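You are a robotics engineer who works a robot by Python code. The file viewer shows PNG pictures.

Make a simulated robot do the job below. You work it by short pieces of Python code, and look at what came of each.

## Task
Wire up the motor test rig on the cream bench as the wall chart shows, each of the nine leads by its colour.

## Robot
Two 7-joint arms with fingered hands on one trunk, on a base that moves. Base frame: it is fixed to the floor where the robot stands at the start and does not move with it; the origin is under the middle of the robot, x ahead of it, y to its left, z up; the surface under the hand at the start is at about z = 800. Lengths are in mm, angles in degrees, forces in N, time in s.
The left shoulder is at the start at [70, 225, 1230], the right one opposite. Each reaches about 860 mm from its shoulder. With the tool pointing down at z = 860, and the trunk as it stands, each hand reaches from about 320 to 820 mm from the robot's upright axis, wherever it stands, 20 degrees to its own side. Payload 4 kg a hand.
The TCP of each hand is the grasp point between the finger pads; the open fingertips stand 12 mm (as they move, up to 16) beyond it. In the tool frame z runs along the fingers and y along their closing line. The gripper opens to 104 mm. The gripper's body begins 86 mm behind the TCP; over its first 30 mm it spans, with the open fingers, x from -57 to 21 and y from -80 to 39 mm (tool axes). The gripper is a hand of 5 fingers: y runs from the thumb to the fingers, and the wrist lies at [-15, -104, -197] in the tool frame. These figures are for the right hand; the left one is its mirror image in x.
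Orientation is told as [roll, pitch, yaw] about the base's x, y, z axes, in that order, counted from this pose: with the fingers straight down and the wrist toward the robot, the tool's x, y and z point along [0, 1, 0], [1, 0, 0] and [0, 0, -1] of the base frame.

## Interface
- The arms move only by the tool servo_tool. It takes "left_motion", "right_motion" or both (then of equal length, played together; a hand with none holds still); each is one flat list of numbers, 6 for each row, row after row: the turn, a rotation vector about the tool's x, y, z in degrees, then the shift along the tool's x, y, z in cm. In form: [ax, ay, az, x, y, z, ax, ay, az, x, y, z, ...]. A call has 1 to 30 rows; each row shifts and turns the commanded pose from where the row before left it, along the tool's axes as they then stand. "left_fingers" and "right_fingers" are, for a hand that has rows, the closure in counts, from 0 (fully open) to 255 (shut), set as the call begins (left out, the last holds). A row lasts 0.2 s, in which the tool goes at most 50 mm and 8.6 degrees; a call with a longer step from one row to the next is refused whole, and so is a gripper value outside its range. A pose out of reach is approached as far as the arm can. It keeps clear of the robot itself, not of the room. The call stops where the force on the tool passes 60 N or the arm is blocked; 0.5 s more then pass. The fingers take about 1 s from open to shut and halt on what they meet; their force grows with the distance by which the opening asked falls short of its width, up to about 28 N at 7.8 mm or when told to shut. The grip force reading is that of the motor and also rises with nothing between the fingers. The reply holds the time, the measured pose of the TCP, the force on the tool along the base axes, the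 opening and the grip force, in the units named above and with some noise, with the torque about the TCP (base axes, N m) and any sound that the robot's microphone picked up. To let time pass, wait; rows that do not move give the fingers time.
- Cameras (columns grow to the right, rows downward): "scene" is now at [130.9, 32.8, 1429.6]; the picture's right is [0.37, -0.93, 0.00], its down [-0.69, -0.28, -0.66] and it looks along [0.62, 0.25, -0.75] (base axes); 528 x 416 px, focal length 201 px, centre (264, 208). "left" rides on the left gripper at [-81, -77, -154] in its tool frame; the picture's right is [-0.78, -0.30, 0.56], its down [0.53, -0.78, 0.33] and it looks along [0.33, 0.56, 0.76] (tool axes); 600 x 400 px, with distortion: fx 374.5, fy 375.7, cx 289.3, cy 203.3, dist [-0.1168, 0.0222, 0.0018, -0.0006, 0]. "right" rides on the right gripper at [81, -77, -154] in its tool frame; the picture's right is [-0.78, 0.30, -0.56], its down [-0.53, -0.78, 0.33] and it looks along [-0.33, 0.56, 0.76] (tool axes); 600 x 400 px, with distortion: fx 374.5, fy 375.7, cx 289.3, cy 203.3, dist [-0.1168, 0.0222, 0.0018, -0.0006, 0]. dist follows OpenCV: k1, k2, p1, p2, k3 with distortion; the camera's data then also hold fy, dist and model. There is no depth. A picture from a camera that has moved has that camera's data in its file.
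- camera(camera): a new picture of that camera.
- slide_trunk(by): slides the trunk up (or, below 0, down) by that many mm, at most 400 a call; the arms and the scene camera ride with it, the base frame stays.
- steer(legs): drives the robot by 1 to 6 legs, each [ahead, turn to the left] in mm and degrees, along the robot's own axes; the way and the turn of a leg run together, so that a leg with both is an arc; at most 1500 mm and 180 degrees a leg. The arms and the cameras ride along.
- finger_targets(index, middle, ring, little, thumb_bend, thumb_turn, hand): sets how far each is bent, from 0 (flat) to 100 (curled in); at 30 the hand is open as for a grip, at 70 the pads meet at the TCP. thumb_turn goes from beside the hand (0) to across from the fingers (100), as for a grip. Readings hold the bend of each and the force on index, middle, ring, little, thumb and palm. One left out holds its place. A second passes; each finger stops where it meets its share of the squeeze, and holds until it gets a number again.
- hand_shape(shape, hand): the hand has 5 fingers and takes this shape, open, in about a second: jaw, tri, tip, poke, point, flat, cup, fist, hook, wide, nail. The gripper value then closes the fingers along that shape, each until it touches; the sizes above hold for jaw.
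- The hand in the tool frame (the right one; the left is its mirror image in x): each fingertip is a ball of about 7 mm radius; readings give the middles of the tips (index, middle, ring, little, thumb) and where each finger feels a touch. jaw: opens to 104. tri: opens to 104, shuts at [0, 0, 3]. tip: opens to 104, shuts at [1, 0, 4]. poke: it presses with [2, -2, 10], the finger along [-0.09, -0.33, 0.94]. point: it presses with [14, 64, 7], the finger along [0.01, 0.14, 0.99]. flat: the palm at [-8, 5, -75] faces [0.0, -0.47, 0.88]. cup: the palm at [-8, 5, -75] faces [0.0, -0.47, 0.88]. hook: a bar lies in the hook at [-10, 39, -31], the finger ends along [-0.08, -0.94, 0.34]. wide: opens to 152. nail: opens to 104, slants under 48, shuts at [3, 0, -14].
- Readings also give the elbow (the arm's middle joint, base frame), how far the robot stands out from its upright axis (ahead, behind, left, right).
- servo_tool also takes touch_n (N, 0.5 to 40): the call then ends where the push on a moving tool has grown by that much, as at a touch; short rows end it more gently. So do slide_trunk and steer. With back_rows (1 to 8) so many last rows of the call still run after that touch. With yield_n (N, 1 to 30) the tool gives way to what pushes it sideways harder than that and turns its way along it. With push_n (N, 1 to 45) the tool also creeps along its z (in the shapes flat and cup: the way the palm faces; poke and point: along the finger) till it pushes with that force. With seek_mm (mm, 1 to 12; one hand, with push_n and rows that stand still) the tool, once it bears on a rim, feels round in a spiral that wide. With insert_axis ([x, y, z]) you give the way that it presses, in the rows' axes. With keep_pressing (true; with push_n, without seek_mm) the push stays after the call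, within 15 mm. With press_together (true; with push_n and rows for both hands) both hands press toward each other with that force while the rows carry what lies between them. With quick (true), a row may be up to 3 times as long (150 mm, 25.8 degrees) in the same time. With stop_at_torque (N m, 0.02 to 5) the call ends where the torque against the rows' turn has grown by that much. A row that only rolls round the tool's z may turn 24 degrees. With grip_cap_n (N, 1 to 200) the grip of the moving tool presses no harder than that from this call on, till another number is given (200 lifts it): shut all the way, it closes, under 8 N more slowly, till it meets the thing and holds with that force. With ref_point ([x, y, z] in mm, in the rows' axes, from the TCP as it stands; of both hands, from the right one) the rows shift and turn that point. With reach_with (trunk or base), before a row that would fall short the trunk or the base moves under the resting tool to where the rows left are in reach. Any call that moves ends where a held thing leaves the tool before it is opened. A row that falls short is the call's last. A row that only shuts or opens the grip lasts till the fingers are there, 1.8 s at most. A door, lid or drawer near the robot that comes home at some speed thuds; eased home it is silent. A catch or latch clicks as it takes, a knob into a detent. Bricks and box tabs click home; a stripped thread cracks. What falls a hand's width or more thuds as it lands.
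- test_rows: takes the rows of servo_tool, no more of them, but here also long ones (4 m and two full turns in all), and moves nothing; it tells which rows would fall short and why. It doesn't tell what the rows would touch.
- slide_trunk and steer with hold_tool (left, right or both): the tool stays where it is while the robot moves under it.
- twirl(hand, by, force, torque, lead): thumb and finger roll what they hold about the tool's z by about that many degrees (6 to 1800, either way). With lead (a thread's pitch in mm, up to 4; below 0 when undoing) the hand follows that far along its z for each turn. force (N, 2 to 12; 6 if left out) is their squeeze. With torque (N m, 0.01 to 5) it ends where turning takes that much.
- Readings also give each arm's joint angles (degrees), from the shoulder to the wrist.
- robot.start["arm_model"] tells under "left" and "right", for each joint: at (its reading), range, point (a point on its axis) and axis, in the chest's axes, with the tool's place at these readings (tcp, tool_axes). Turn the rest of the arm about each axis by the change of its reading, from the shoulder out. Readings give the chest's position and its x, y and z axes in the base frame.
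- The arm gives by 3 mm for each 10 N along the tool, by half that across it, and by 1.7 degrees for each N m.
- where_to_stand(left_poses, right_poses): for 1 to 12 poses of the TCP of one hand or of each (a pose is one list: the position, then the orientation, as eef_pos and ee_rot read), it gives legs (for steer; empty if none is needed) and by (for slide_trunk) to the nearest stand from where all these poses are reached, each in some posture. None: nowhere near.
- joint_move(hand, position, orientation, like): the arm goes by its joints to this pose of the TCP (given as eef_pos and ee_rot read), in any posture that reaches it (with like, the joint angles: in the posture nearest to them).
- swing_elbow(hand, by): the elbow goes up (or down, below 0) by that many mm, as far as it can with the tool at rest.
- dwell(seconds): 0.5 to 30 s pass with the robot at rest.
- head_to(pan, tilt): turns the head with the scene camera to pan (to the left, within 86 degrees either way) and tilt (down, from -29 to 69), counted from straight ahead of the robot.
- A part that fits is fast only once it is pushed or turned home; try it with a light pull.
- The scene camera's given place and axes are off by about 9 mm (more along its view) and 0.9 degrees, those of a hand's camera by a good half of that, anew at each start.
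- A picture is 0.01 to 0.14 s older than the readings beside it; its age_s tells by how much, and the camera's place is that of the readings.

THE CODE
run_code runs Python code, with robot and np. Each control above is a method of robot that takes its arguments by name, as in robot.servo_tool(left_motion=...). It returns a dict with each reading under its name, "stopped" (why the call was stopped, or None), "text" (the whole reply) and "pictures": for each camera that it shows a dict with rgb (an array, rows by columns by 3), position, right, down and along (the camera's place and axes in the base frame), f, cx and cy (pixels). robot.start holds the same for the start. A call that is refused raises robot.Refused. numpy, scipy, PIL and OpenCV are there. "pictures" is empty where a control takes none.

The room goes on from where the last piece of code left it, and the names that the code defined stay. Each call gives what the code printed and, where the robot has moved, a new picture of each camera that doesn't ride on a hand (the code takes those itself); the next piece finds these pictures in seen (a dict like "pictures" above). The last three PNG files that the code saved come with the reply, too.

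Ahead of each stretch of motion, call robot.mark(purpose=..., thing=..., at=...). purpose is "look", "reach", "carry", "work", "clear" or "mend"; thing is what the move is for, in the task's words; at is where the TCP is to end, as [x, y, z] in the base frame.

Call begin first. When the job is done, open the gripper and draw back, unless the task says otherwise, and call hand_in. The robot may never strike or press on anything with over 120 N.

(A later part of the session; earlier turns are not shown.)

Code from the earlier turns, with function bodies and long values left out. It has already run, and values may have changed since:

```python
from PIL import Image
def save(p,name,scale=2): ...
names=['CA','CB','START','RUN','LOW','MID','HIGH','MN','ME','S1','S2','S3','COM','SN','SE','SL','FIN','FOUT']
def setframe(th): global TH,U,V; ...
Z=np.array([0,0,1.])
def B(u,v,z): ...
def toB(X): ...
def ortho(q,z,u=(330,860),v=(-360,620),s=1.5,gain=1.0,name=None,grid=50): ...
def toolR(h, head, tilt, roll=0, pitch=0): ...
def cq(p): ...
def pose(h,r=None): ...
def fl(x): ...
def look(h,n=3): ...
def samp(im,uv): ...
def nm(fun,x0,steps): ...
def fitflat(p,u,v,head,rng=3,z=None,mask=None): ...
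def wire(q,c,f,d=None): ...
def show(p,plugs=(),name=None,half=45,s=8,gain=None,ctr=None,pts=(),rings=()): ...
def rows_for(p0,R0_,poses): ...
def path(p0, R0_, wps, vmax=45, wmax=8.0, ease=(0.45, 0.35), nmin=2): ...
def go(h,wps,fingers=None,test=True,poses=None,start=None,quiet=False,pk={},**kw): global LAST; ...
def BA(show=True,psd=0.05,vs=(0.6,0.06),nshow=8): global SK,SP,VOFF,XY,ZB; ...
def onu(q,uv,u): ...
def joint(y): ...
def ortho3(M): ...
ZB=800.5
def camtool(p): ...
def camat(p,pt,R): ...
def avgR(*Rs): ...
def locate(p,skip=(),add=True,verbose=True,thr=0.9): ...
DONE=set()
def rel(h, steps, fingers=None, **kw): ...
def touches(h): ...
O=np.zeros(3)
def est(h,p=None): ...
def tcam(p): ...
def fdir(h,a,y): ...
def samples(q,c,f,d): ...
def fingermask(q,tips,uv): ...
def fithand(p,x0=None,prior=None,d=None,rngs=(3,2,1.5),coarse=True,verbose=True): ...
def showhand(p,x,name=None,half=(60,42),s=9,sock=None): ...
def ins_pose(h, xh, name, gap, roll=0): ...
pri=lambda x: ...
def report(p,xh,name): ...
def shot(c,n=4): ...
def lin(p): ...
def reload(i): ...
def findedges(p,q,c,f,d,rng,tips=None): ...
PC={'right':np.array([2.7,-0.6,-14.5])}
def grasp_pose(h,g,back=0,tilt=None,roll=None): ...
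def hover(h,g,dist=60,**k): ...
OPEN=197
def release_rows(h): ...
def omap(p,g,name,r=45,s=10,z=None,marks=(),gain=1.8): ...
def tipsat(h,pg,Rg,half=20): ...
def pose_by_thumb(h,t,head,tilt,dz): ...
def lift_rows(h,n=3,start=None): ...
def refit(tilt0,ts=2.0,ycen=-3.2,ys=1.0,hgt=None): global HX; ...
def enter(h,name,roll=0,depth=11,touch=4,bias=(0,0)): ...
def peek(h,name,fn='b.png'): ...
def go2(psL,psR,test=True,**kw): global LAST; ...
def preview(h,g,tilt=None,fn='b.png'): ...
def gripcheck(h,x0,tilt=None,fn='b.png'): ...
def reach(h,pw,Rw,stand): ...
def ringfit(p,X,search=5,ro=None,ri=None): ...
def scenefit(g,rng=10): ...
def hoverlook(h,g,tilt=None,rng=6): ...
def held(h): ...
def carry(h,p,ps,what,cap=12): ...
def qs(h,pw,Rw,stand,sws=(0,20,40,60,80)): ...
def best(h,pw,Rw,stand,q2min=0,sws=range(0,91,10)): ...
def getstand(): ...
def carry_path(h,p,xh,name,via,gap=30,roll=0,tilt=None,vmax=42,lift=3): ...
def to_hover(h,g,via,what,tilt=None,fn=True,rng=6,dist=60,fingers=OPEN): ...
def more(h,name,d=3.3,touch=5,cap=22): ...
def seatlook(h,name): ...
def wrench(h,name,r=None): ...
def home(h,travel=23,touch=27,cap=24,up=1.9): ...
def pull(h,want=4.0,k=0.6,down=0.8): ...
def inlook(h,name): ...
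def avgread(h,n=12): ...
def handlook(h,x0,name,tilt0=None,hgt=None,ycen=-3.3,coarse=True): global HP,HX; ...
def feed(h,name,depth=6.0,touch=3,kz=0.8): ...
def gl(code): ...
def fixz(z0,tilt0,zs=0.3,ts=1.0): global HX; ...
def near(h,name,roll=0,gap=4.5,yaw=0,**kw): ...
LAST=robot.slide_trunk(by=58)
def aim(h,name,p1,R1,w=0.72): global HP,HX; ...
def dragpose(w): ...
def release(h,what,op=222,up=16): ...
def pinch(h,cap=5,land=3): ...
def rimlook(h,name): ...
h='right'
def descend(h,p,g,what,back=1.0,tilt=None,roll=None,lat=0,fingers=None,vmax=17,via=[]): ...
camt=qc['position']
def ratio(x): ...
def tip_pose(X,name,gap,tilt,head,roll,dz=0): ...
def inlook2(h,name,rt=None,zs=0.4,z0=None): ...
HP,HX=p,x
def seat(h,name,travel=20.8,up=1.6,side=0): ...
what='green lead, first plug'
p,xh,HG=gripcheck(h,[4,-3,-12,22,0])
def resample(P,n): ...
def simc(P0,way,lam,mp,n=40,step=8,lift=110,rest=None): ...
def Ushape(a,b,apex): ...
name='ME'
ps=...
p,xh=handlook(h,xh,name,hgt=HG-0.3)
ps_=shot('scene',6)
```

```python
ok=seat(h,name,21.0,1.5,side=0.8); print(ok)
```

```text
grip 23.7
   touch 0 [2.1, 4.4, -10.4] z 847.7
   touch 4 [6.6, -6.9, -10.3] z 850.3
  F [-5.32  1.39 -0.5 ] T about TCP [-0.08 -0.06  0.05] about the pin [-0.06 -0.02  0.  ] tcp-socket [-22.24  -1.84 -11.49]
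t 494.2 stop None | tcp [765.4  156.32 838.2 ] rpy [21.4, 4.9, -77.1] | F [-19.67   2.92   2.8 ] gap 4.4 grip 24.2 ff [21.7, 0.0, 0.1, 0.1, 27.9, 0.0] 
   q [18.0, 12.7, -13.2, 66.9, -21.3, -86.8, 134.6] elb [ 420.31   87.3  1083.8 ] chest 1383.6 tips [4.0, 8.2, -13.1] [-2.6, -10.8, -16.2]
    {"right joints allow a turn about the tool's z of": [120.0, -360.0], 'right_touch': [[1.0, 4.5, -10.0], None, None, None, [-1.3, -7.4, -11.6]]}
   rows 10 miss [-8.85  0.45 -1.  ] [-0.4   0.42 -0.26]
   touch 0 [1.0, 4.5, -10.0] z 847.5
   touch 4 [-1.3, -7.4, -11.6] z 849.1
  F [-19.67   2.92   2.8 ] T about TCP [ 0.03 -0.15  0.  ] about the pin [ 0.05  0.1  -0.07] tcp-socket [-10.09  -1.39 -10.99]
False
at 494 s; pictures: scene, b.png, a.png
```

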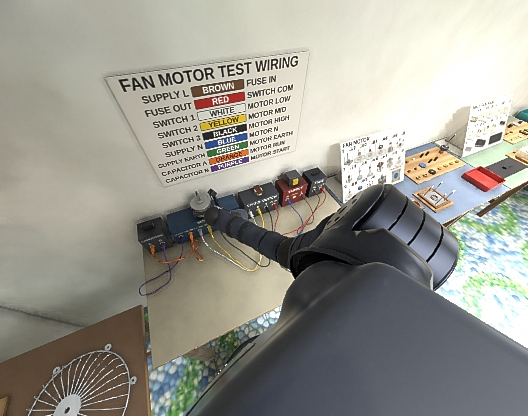

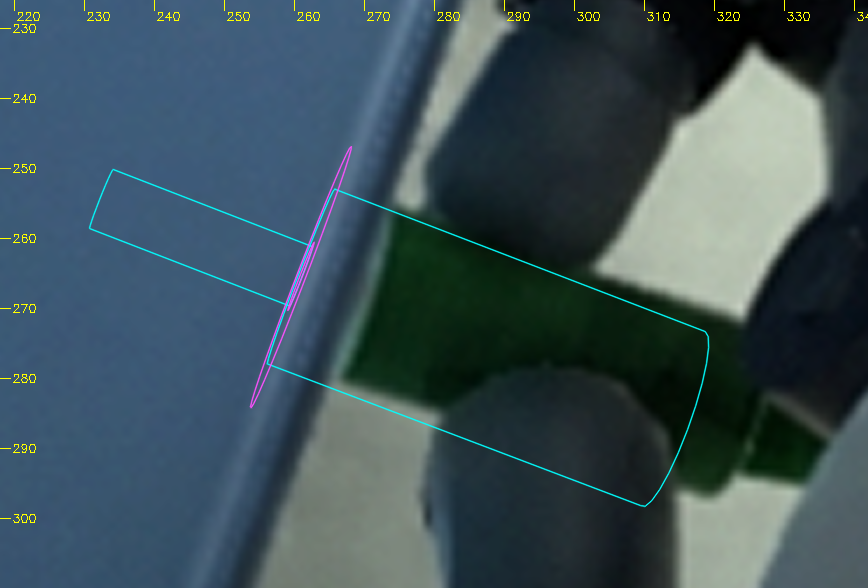

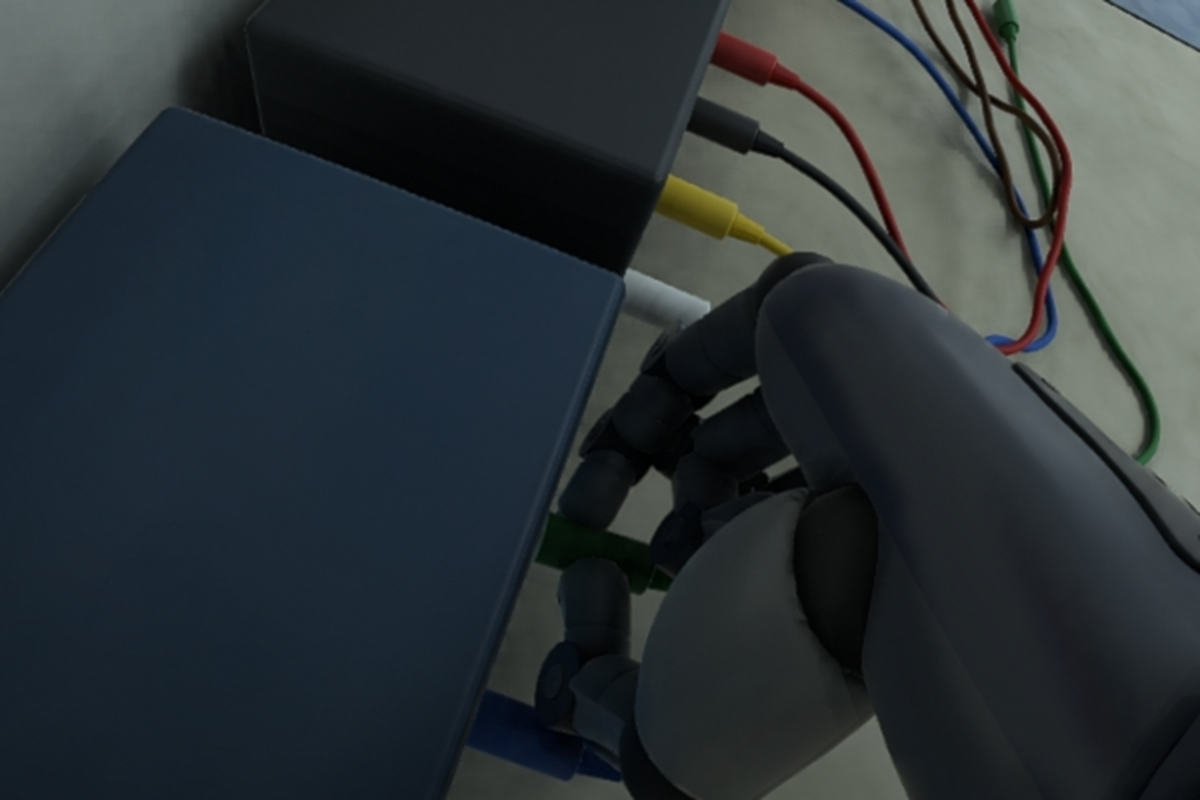

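```python
r=rel(h,[(V*0.6+Z*0.45,O),(V*0.7+Z*0.5,O),(V*0.6+Z*0.45+U*0.8,O),(U*1.0,O)],touch_n=10); touches(h); wrench(h,name); print(r.get('heard'))
seatlook(h,name);
```

```text
t 495.4 stop None | tcp [768.89 156.3  838.7 ] rpy [21.4, 5.0, -77.2] | F [-16.8    2.02   0.2 ] gap 3.8 grip 23.8 ff [22.4, 0.1, 0.0, 0.1, 25.7, 0.1] 
   q [18.6, 12.7, -13.1, 66.2, -21.3, -86.6, 134.5] elb [ 425.41   90.91 1082.4 ] chest 1383.6 tips [4.0, 8.2, -13.1] [-2.6, -10.8, -16.2]
    {"right joints allow a turn about the tool's z of": [110.0, -360.0], 'heard': 'snap', 'right_touch': [[1.7, 4.4, -10.6], None, None, None, [-0.8, -7.3, -12.4]]}
   rows 4 miss [ 1.69 -1.92 -0.9 ] [ 0.1   0.02 -0.1 ]
   touch 0 [1.7, 4.4, -10.6] z 848.8
   touch 4 [-0.8, -7.3, -12.4] z 850.5
  F [-16.8    2.02   0.2 ] T about TCP [ 0.03 -0.15 -0.05] about the pin [ 0.05  0.03 -0.1 ] tcp-socket [ -6.59  -1.42 -10.49]
snap
at 495 s; pictures: scene, b.png, a.png
```

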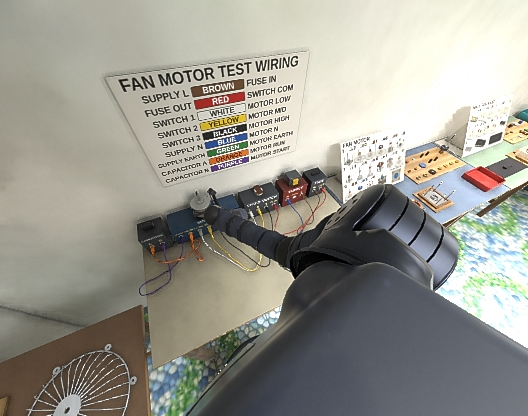

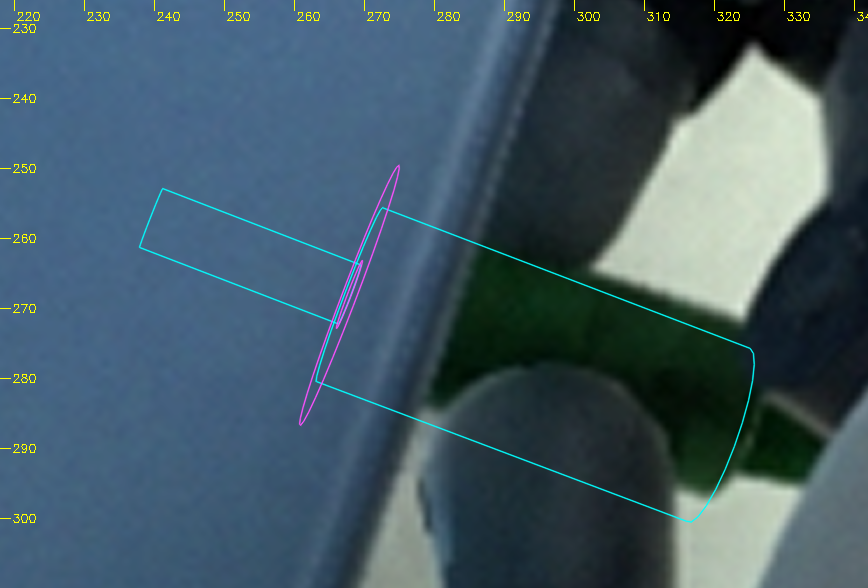

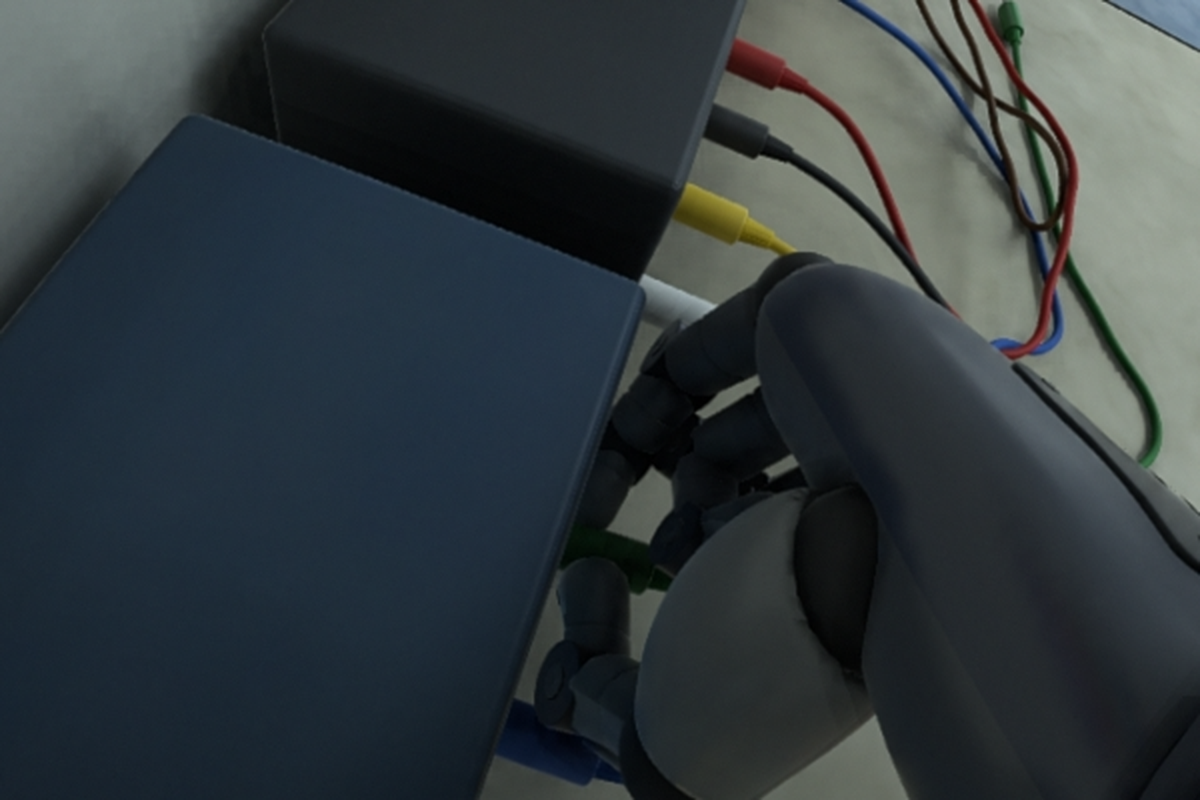

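```python
r=pull(h,4.5,0.66); F=np.array(r[h+'_mean force'])@U; print('pull %.1f N'%F); wrench(h,name)
seatlook(h,name);
```

```text
t 496.8 stop None | tcp [765.3  157.17 839.6 ] rpy [21.7, 5.1, -77.0] | F [3.61 0.46 0.  ] gap 3.0 grip 23.7 ff [21.1, 0.0, 0.1, 0.1, 23.4, 0.0] 
   q [17.2, 12.7, -13.0, 68.5, -21.8, -87.2, 134.6] elb [ 416.01   89.07 1081.9 ] chest 1383.0 tips [4.0, 8.2, -13.1] [0.6, -11.8, -15.5]
    {"right joints allow a turn about the tool's z of": [140.0, -360.0], 'left_mean force': [-0.18, 0.02, 0.35], 'right_mean force': [3.34, 0.92, -0.72], 'right_touch': [[2.5, 4.0, -9.4], None, None, None, [1.8, -7.1, -10.6]]}
   rows 6 miss [10.46  0.87  1.7 ] [ 0.16 -0.27  0.17]
pull 3.5 N
  F [3.61 0.46 0.  ] T about TCP [-0.    0.07  0.01] about the pin [0.   0.04 0.01] tcp-socket [-10.19  -0.54  -9.59]
at 497 s; pictures: scene, b.png, a.png
```

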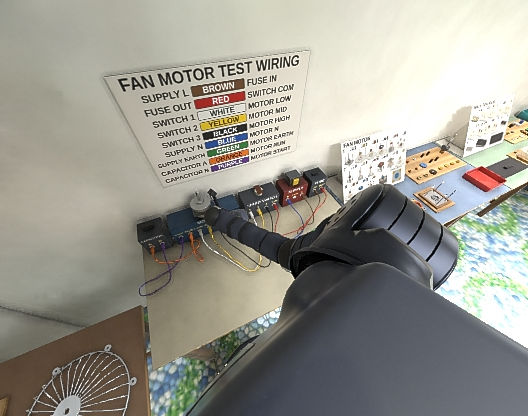

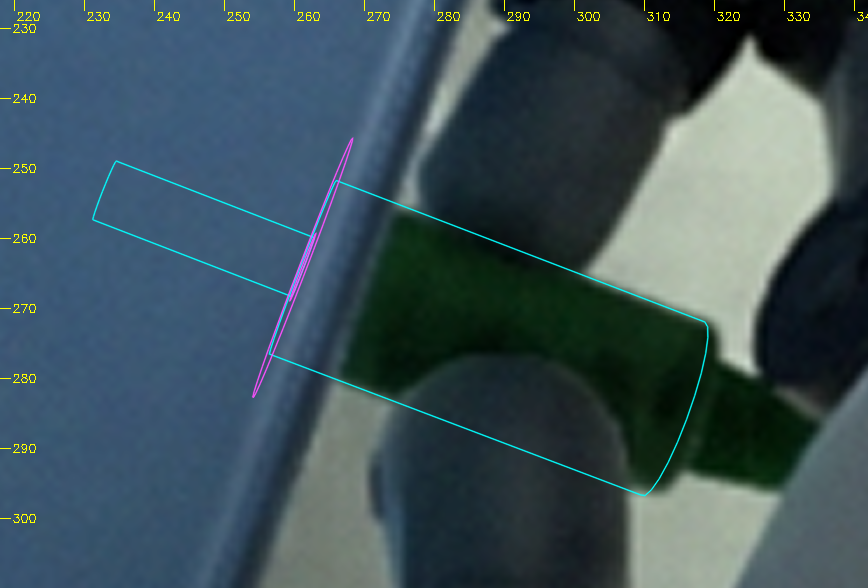

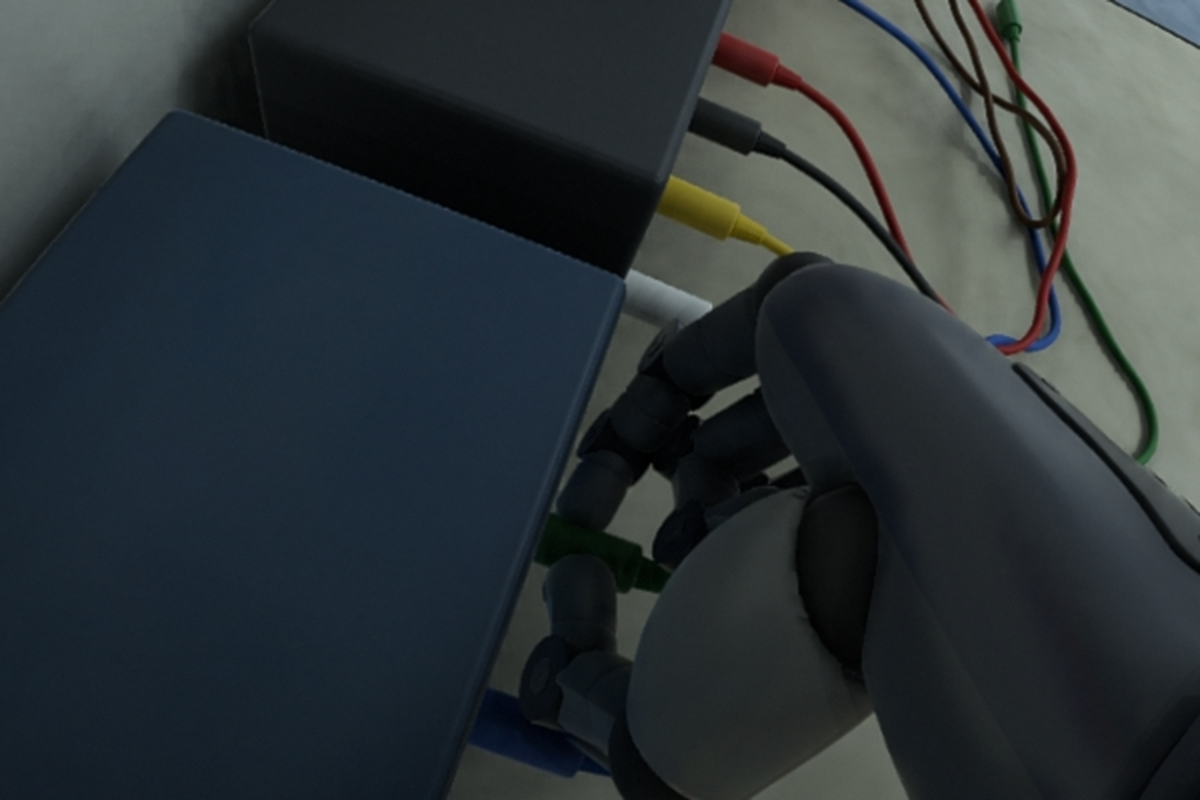

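```python
DONE.add('ME'); release(h,what)
p=look(h,4); pt,R=locate(p,skip=names)
a=ortho(cq(p),ZB+6,u=(500,780),v=(-360,-40),s=2.2,gain=1.5,grid=20)
ps_=shot('scene',6); b=ortho(cq(ps_),ZB+6,u=(500,780),v=(-360,-40),s=2.2,grid=20)
Image.fromarray(np.hstack([a,b])).save('a.png')
```

```text
t 498.2 stop None | tcp [760.32 157.04 855.4 ] rpy [21.7, 5.1, -77.1] | F [-0.29 -0.34  0.  ] gap 14.1 grip 0.0 ff [0.0, 0.1, 0.0, 0.1, 0.1, 0.1] 
   q [16.0, 13.0, -12.5, 73.1, -21.7, -90.4, 133.1] elb [ 413.33   83.54 1078.8 ] chest 1383.0 tips [3.0, 14.4, -13.6] [2.1, -14.6, -14.7]
    {"right joints allow a turn about the tool's z of": [150.0, -360.0]}
   rows 4 miss [-2.01 -0.19  0.12] [ 0.  -0.  -0.1]
at 498 s; pictures: scene, a.png
```

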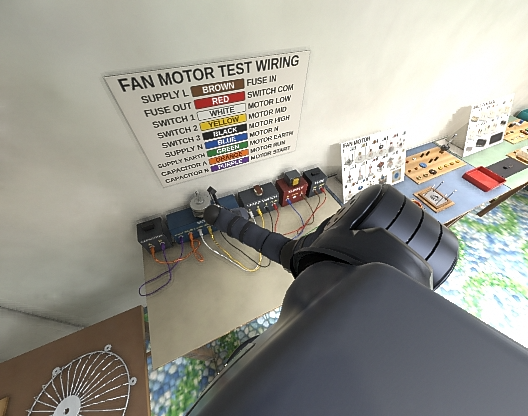

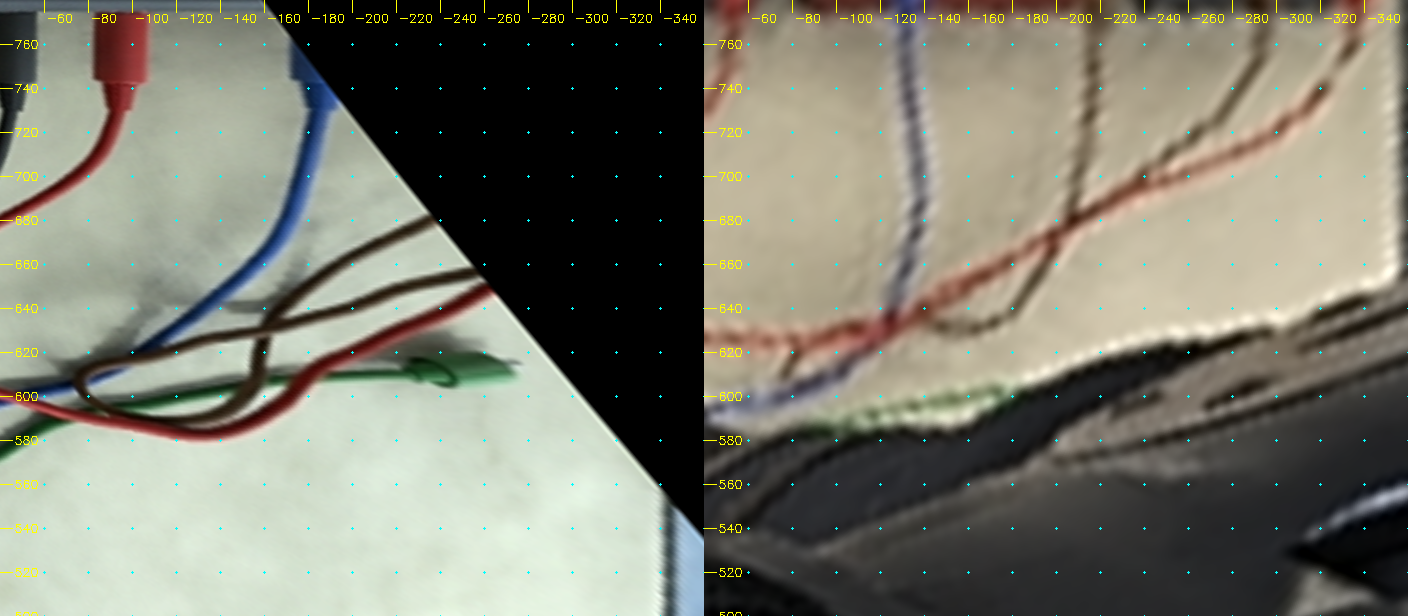

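```python
g=(612,-251,-84)
pt,R=pose(h); ph,Rh=hover(h,g,60); pg,Rg=grasp_pose(h,g,2.2)
wps=[(B(735,152,888),toolR(h,-2,22,3)),(B(655,20,915),toolR(h,-25,22,0)),(B(610,-150,900),toolR(h,-68,22,0)),(ph,Rh)]
ps=path(pt,R,wps); print(len(ps),robot.test_rows(right_motion=rows_for(pt,R,ps+[(pg,Rg)]))['text'])
for q_,R_ in ps[::2]+[(pg,Rg)]: print(toB(q_),'wrist',toB(q_+R_@np.array([-15,-104,-197.])),'cam',toB(q_+R_@camt))
print([j['range'] for j in robot.start['arm_model']['right']['joints']] if 'joints' in robot.start['arm_model']['right'] else robot.start['arm_model']['right'])
```

```text
14 every row is in reach
right fingertips at the last pose, as now bent (base frame): [[639.0, -104.0, 809.0], [649.0, -76.0, 839.0], [644.0, -57.0, 842.0], [642.0, -45.0, 842.0], [666.0, -93.0, 811.0]]
[749.07 156.41 871.79] wrist [ 663.94  248.98 1056.27] cam [ 764.32  214.87 1042.21]
[699.45 112.05 904.69] wrist [ 632.84  225.4  1085.14] cam [ 725.77  174.03 1072.49]
[659.6   33.97 914.68] wrist [ 618.42  162.75 1092.35] cam [ 699.17   93.61 1080.72]
[639.88 -34.22 913.62] wrist [ 635.06  101.74 1090.65] cam [ 694.37   13.48 1079.29]
[624.1  -93.49 908.28] wrist [ 656.32   38.69 1085.32] cam [ 689.49  -62.34 1073.96]
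[ 608.55 -157.23  898.27] wrist [ 675.38  -38.73 1075.31] cam [ 679.92 -144.97 1063.95]
[ 608.63 -219.11  860.28] wrist [ 698.82 -117.25 1037.31] cam [ 680.99 -222.08 1025.95]
[ 611.48 -251.79  795.57] wrist [ 705.74 -153.69  972.6 ] cam [ 683.66 -257.71  961.24]
{'at': [117.27, 17.93, -76.92, 122.81, -92.46, 103.42, -76.46], 'range': [[-66.0, 170.0], [-23.0, 147.0], [-147.0, 147.0], [2.0, 144.0], [-164.0, 164.0], [-115.0, 115.0], [-172.0, 172.0]], 'point': [[69.8, -155.2, 0.1], [69.8, -225.2, 0.0], [153.5, -255.7, 43.2], [352.1, -308.3, 150.7], [336.2, -209.6, 166.5], [268.5, -10.2, 176.7], [301.6, -10.2, 132.7]], 'axis': [[0.0, -1.0, -0.0002], [0.4582, 0.0001, -0.8888], [0.8457, -0.3078, 0.436], [-0.5083, -0.2154, 0.8338], [-0.3215, 0.9457, 0.0484], [-0.7764, -0.234, -0.5851], [0.6018, 0.0001, -0.7986]], 'slides': [False, False, False, False, False, False, False], 'tcp': [372.9, 4.8, -20.6], 'tool_axes': [[0.0001, 1.0, 0.0002], [1.0, -0.0001, 0.0], [0.0, 0.0002, -1.0]]}
at 498 s; pictures: scene
```

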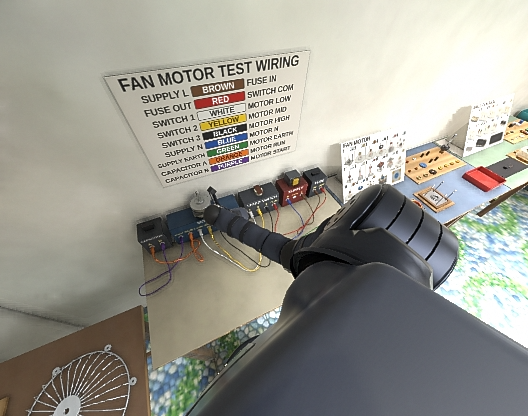

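```python
what='green lead, second plug'
p,g=to_hover(h,g,[(735,152,888,-2,3),(655,20,915,-25),(610,-150,900,-68)],what,rng=9,dist=60,fingers=OPEN)
save(p,'b.png',2)
```

```text
t 501.7 stop None | tcp [ 609.77 -232.97  851.8 ] rpy [22.3, -0.1, -160.3] | F [ 0.17 -0.14  0.7 ] gap 23.9 grip 0.0 ff [0.0, 0.0, 0.0, 0.0, 0.1, 0.0] 
   q [19.3, 22.1, 54.0, 50.8, -41.2, -99.3, 150.8] elb [ 445.86   17.83 1106.2 ] chest 1382.8 tips [2.6, 20.2, -13.9] [1.8, -20.1, -15.3]
    {"right joints allow a turn about the tool's z of": [50.0, -360.0]}
   rows 14 miss [ 0.41 -1.34  0.6 ] [-0.32 -0.01  0.07]
  plug [ 611.55 -252.93  -84.33] 2.2
at 502 s; pictures: scene, a.png, b.png
```

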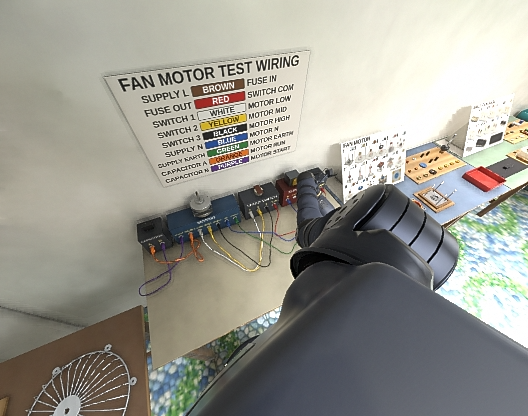

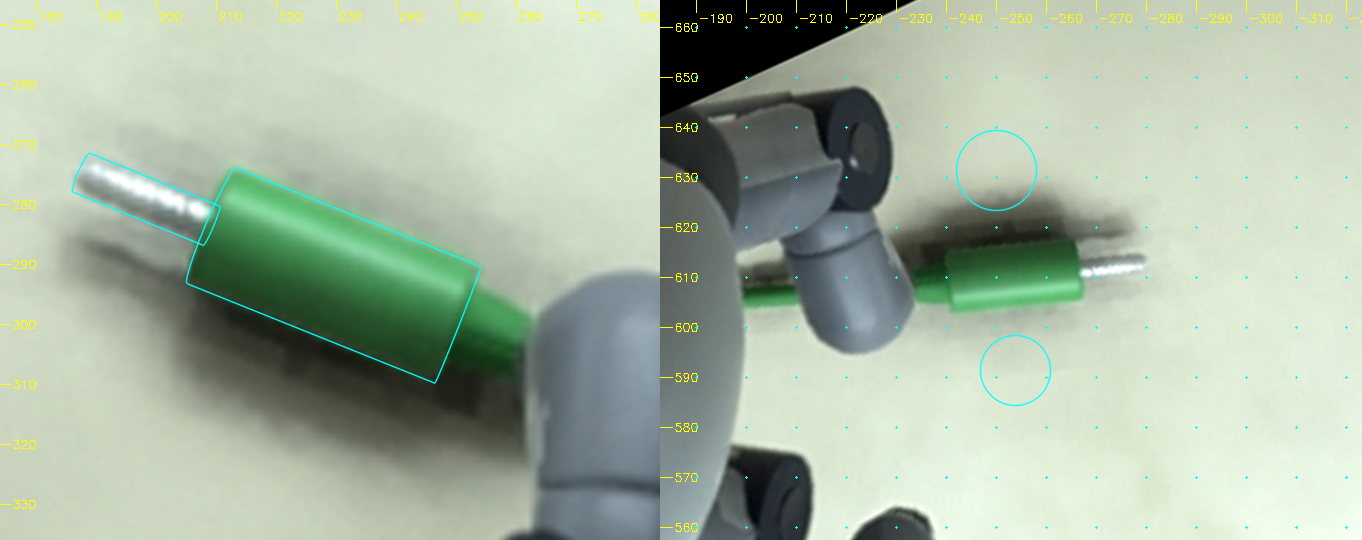

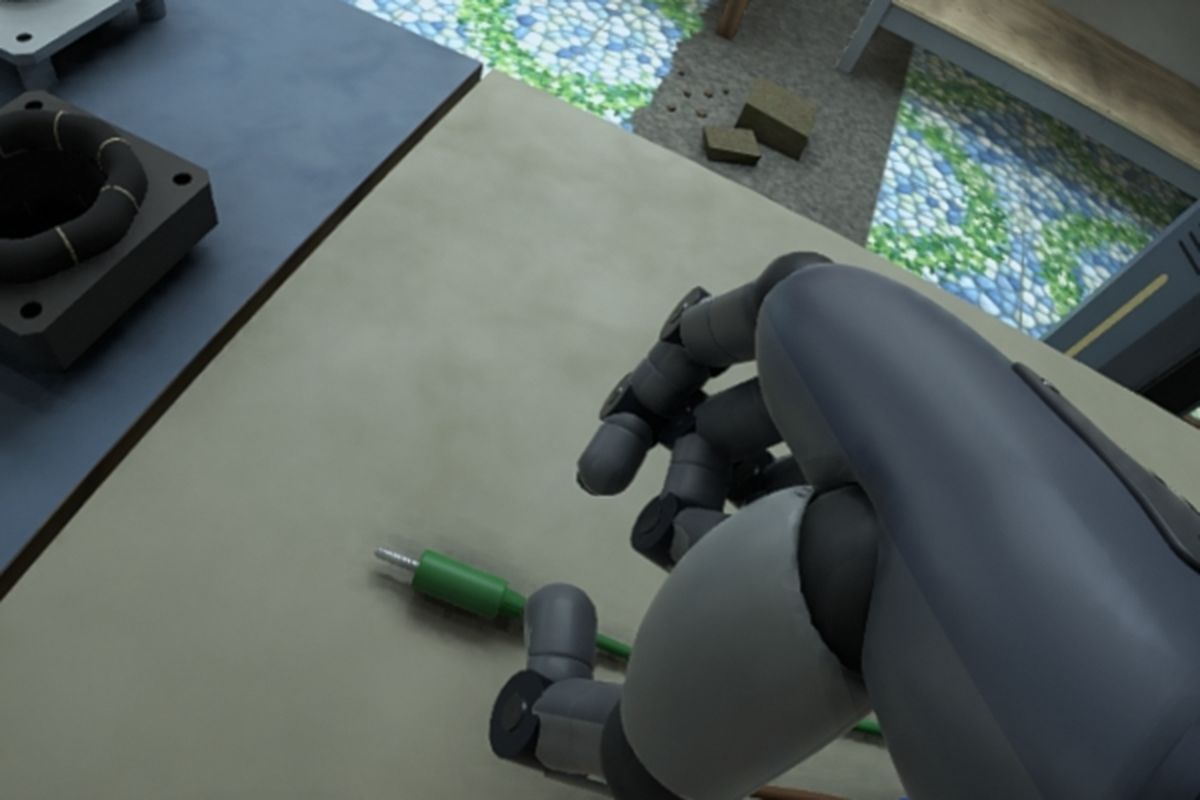

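```python
pg,Rg=descend(h,p,g,what,back=2.3,roll=1.5)
p,xh=preview(h,g,fn='a.png')
pt,R=p['est']; d=pt+R@xh[:3]-(pt+R@PC[h]); f=R@fdir(h,xh[3],xh[4])
if abs(d@R[:,1])<3.5 and 0.8<d@f<4 and not any(LAST.get(h+'_touch') or []):
    pinch(h); p,xh,HG=gripcheck(h,[4,-3,-12,22,0]); print(held(h))
```

```text
t 503.3 stop None | tcp [ 610.96 -253.53  797.7 ] rpy [22.0, 1.4, -160.8] | F [1.4  0.28 0.2 ] gap 23.9 grip 0.0 ff [0.0, 0.0, 0.0, 0.0, 0.1, 0.0] 
   q [24.6, 31.3, 53.8, 23.0, -40.5, -83.5, 161.0] elb [ 477.24  -15.71 1135.2 ] chest 1382.9 tips [2.6, 20.2, -13.9] [1.8, -20.1, -15.3]
    {"right joints allow a turn about the tool's z of": [10.0, -310.0]}
   rows 6 miss [-0.43  0.05  0.65] [-0.03  0.09 -0.1 ]
  in hand [ 3.24 -1.15 -8.34 21.9  -0.83  0.12 -0.31] sd [0.15 0.13 0.26 0.86 0.48] n [40, 15, 8, 16] tip [27.73 -1.53  1.51]
  plug from pinch centre: along 2.8, side(+index) -0.5, tips above touch 1.8
  landed z 793.8 F 1.4
   touch 0 [-2.7, 22.9, -8.5] z 800.1
   touch 4 [-1.9, -22.2, -7.3] z 800.4
t 505.4 stop None | tcp [ 610.41 -254.94  794.1 ] rpy [22.1, 1.2, -160.8] | F [ 0.61 -0.46  3.6 ] gap 9.0 grip 4.8 ff [4.3, 0.0, 0.1, 0.0, 2.5, 0.1] 
   q [26.0, 32.9, 53.2, 18.6, -40.9, -81.7, 162.5] elb [ 484.1   -19.23 1147.9 ] chest 1384.3 tips [2.7, 10.3, -12.4] [1.8, -13.3, -15.3]
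    {"right joints allow a turn about the tool's z of": [10.0, -300.0], 'right_touch': [[-0.1, 10.2, -10.5], None, None, None, [0.9, -6.6, -11.8]]}
   touch 0 [-0.1, 10.2, -10.5] z 803.6
   touch 4 [0.9, -6.6, -11.8] z 805.5
  in hand [  4.28  -1.57 -11.32  21.35  -2.07   0.01  -0.34] sd [0.6  0.54 1.06 1.93 0.96] n [27, 15, 8, 16] tip [28.85 -2.53 -1.72]
  axis over bench 5.9 height over TCP if on bench 12.2
False
at 505 s; pictures: scene, a.png, b.png
```

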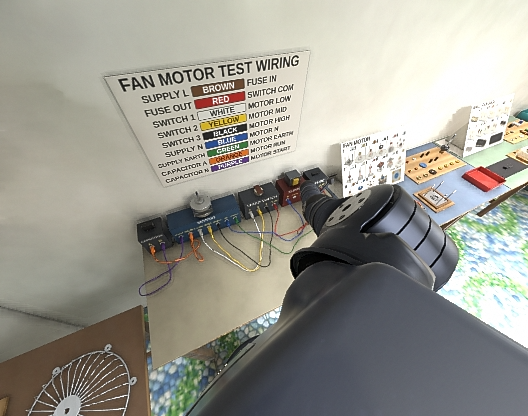

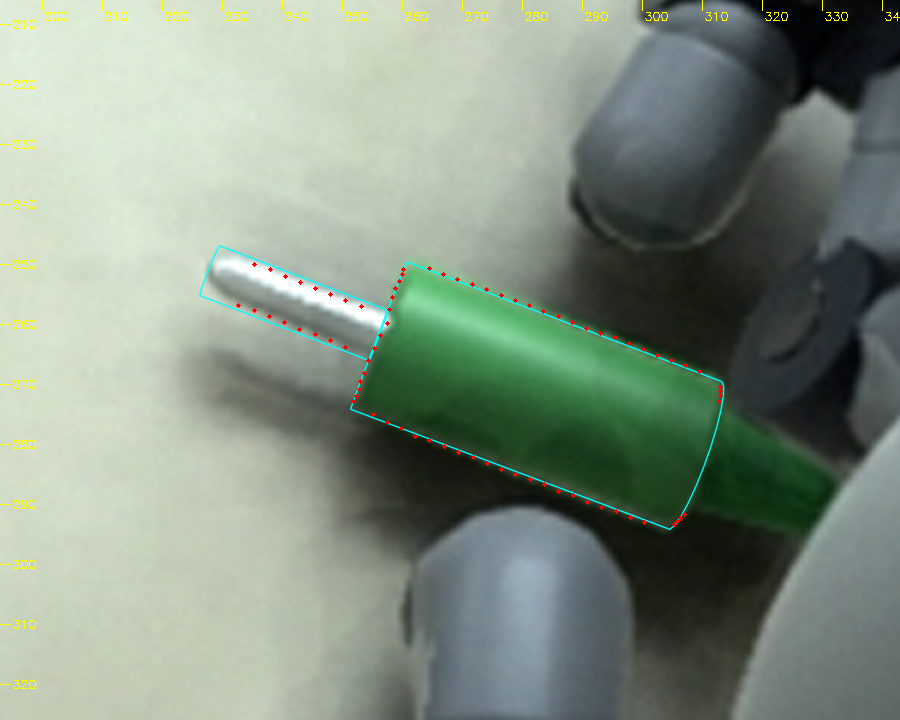

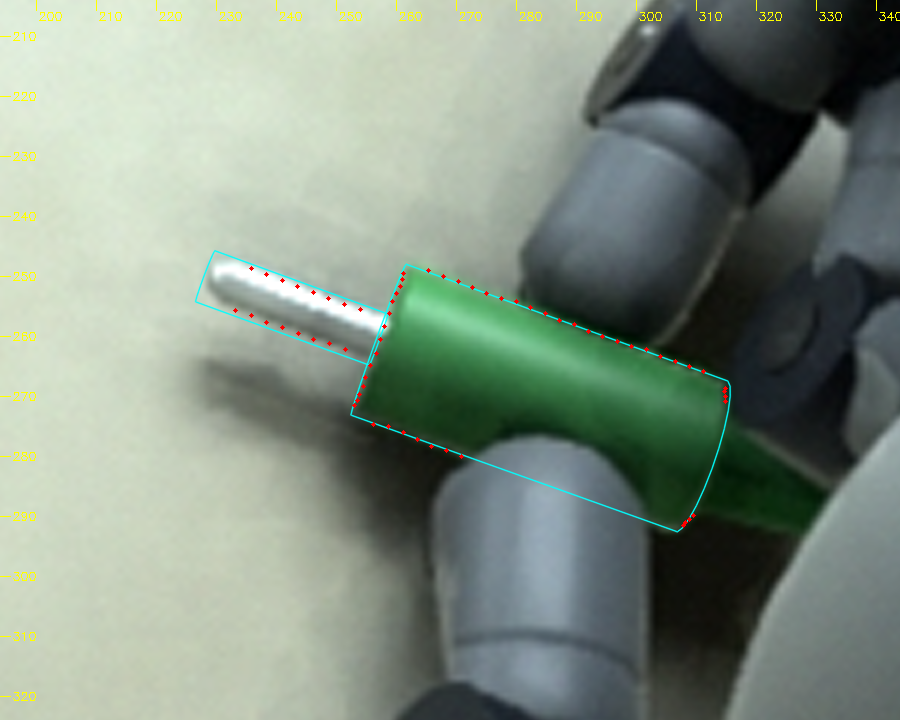

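```python
name='SE'
ps=carry_path(h,p,xh,name,[(598,-243,845,-76,1.5),(600,-212,893,-52,1.5),(652,-165,897,-14,2)],roll=2,vmax=34,gap=26,lift=3)
for q_,R_ in ps[::2]: print(toB(q_),'wrist',toB(q_+R_@np.array([-15,-104,-197.])))
carry(h,p,ps,what,cap=9); print(held(h)); p,xh=handlook(h,xh,name,hgt=HG-0.3)
```

```text
17 every row is in reach
[ 610.16 -254.48  800.1 ] wrist [ 701.23 -157.25  979.27]
[ 610.16 -254.48  817.1 ] wrist [ 701.23 -157.25  996.27]
[ 597.95 -242.69  845.7 ] wrist [ 672.6  -133.21 1025.39]
[ 597.97 -223.01  884.04] wrist [ 640.59  -97.54 1063.74]
[ 604.46 -202.28  894.41] wrist [ 611.8   -70.25 1074.31]
[ 624.7  -182.52  896.38] wrist [ 596.15  -53.94 1076.66]
[ 652.97 -164.45  896.89] wrist [ 590.78  -48.78 1077.45]
[ 694.77 -151.9   849.49] wrist [ 612.24  -49.91 1030.14]
[ 723.31 -151.51  837.04] wrist [ 639.42  -50.64 1017.7 ]
t 509.3 stop None | tcp [ 723.63 -152.12  836.4 ] rpy [22.3, 2.3, -78.6] | F [-0.42  0.41  0.4 ] gap 6.4 grip 3.7 ff [3.7, 0.0, 0.0, 0.0, 3.9, 0.1] 
   q [-3.2, 19.4, 29.1, 75.5, -18.6, -63.9, 104.7] elb [ 336.39   -8.83 1077.2 ] chest 1383.3 tips [3.5, 8.6, -13.9] [3.2, -13.6, -14.4]
    {"right joints allow a turn about the tool's z of": [130.0, -360.0], 'right_touch': [[2.7, 3.8, -11.9], None, None, None, [2.1, -6.3, -13.1]]}
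   rows 17 miss [ 0.33 -0.62 -0.64] [ 0.37 -0.3  -0.17]
   touch 0 [2.7, 3.8, -11.9] z 848.3
   touch 4 [2.1, -6.3, -13.1] z 849.6
True
  rings ['SE'] shift [0.35 0.03 0.07] rot [-0.  0.  0.] res 0.03
  in hand [  4.78  -2.14 -11.01  20.93  -1.04  -0.12  -0.33] sd [0.64 0.55 1.06 2.37 1.13] n [24, 15, 8, 16] tip [29.44 -2.63 -1.58]
  in hand [  4.68  -2.05 -10.82  21.26  -0.9   -0.1   -0.3 ] sd [0.31 0.28 0.54 1.38 0.71] n [24, 15, 8, 16] tip [29.28 -2.47 -1.25]
  tip-socket (u,v,z) [-24.7   -0.03  -0.58] yaw -1.4 pitch 1.1
at 509 s; pictures: scene, a.png
```

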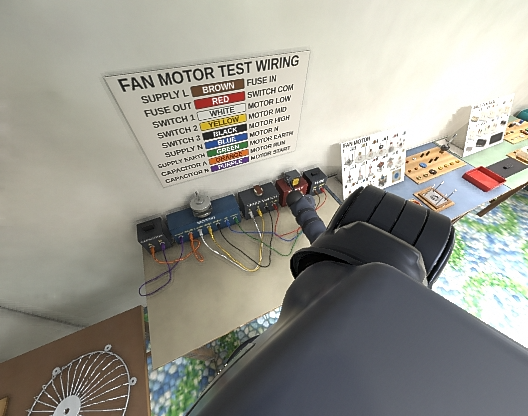

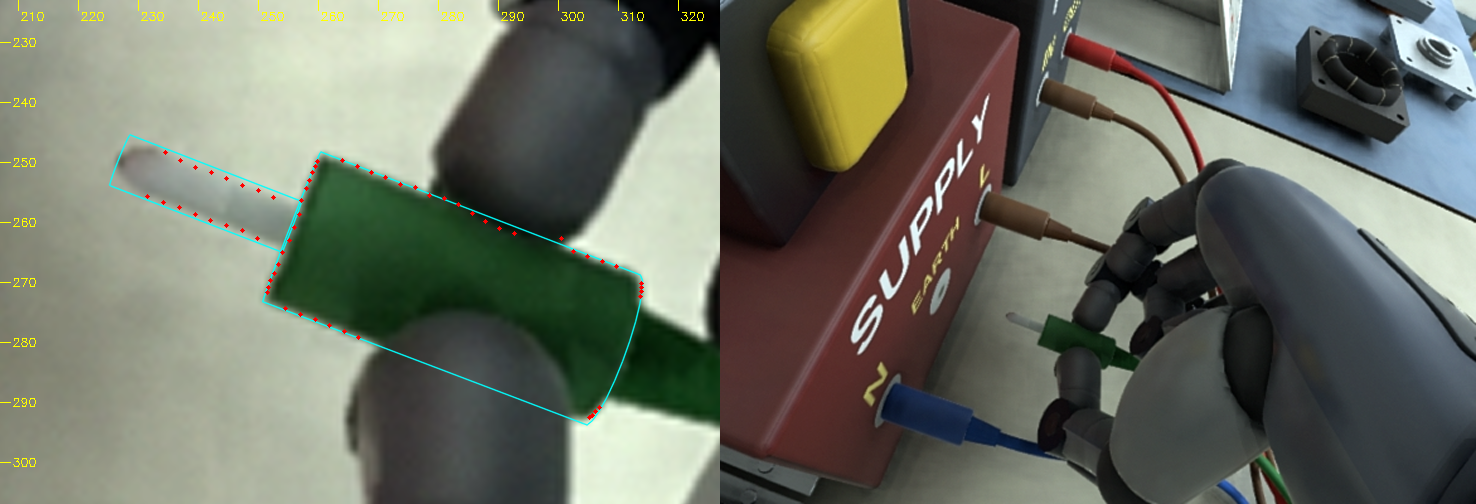

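```python
print(fixz(-11.3,21.8,0.25,0.6))
robot.mark(purpose='work',thing='green lead into SUPPLY EARTH',at=fl(ins_pose(h,HX,name,-13.6,2)[0]))
d=near(h,name,roll=2); touches(h)
```

```text
in hand [  4.84  -2.23 -11.24  21.68  -0.83  -0.14  -0.33] sd [0.13 0.14 0.23 0.57 0.46] n [24, 15, 8, 16] tip [29.36 -2.61 -1.48]
[  4.84  -2.23 -11.24  21.68  -0.83]
t 510.4 stop None | tcp [ 744.37 -151.9   836.8 ] rpy [21.5, 2.3, -76.9] | F [-0.12  0.34 -0.5 ] gap 6.9 grip 4.5 ff [3.1, 0.0, 0.0, 0.0, 3.8, 0.0] 
   q [-0.1, 21.3, 28.0, 71.4, -18.2, -62.7, 102.9] elb [ 357.02  -10.33 1083.2 ] chest 1383.3 tips [3.5, 8.6, -13.9] [3.2, -13.6, -14.4]
    {"right joints allow a turn about the tool's z of": [100.0, -170.0], 'right_touch': [[2.6, 4.3, -11.7], None, None, None, [1.5, -6.7, -13.3]]}
  readings-commanded [-0.31 -0.12 -0.13] ring (array([ 0.94, -0.14]), np.float64(0.91)) shift [ 0.33  0.19 -0.04]
  in hand [  4.64  -2.48 -11.24  21.57   0.07  -0.1   -0.36] sd [0.12 0.14 0.22 0.48 0.45] n [19, 15, 8, 15] tip [29.19 -2.45 -1.53]
  tip-socket (u,v,z) [-4.57 -0.01 -0.18] yaw -0.7 pitch 0.0
   touch 0 [2.6, 4.3, -11.7] z 848.5
   touch 4 [1.5, -6.7, -13.3] z 850.0
at 510 s; pictures: scene, b.png
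```

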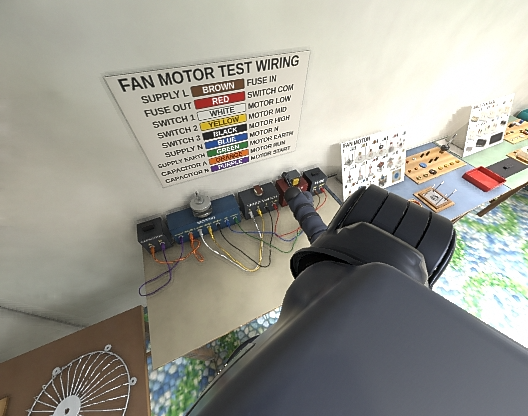

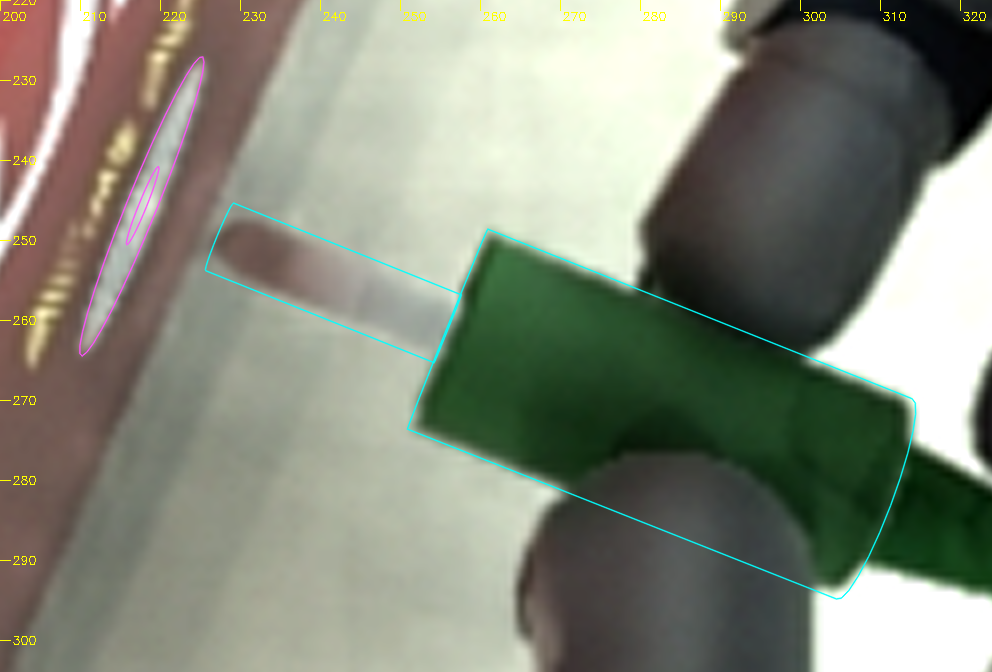

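```python
dd,slip=feed(h,name,touch=2.3,kz=3.0)
```

```text
tip-socket (u,v,z) [-4.57 -0.01 -0.18] yaw -0.7 pitch 0.0
t 512.3 stop stopped in row 7 (right hand): the force on the tool changed by as much as was asked; the commanded pose now lies on the row's line, as far along as the tool got | tcp [ 750.96 -151.03  837.1 ] rpy [21.5, 2.3, -76.9] | F [-0.57  1.06 -0.3 ] gap 6.9 grip 5.3 ff [4.6, 0.1, 0.0, 0.0, 4.4, 0.0] 
   q [1.3, 21.6, 27.7, 70.1, -18.4, -62.6, 102.8] elb [ 362.19  -10.24 1079.  ] chest 1383.3 tips [3.5, 8.6, -13.9] [3.2, -13.6, -14.4]
    {"right joints allow a turn about the tool's z of": [90.0, -160.0], 'stopped in row 7 (right hand)': "the force on the tool changed by as much as was asked; the commanded pose now lies on the row's line, as far along as the tool got", 'right_touch': [[3.0, 3.8, -12.1], None, None, None, [2.5, -7.1, -14.0]]}
   rows 7 miss [-3.98  0.74 -0.2 ] [0. 0. 0.]
   touch 0 [3.0, 3.8, -12.1] z 849.3
   touch 4 [2.5, -7.1, -14.0] z 851.3
  F [-0.57  1.06 -0.3 ] T about TCP [-0.01 -0.01  0.  ] about the pin [ 0.   -0.01 -0.03] tcp-socket [-24.53  -0.68 -12.09]
  in hand [  4.41  -2.12 -10.94  21.28   0.01  -0.1   -0.36] sd [0.23 0.22 0.41 0.88 0.56] n [19, 15, 8, 15] tip [29.01 -2.11 -1.36]
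  tip-socket (u,v,z) [1.54 0.7  0.49] yaw -0.5 pitch 0.3
  slip in hand 0.1
at 512 s; pictures: scene, b.png
```

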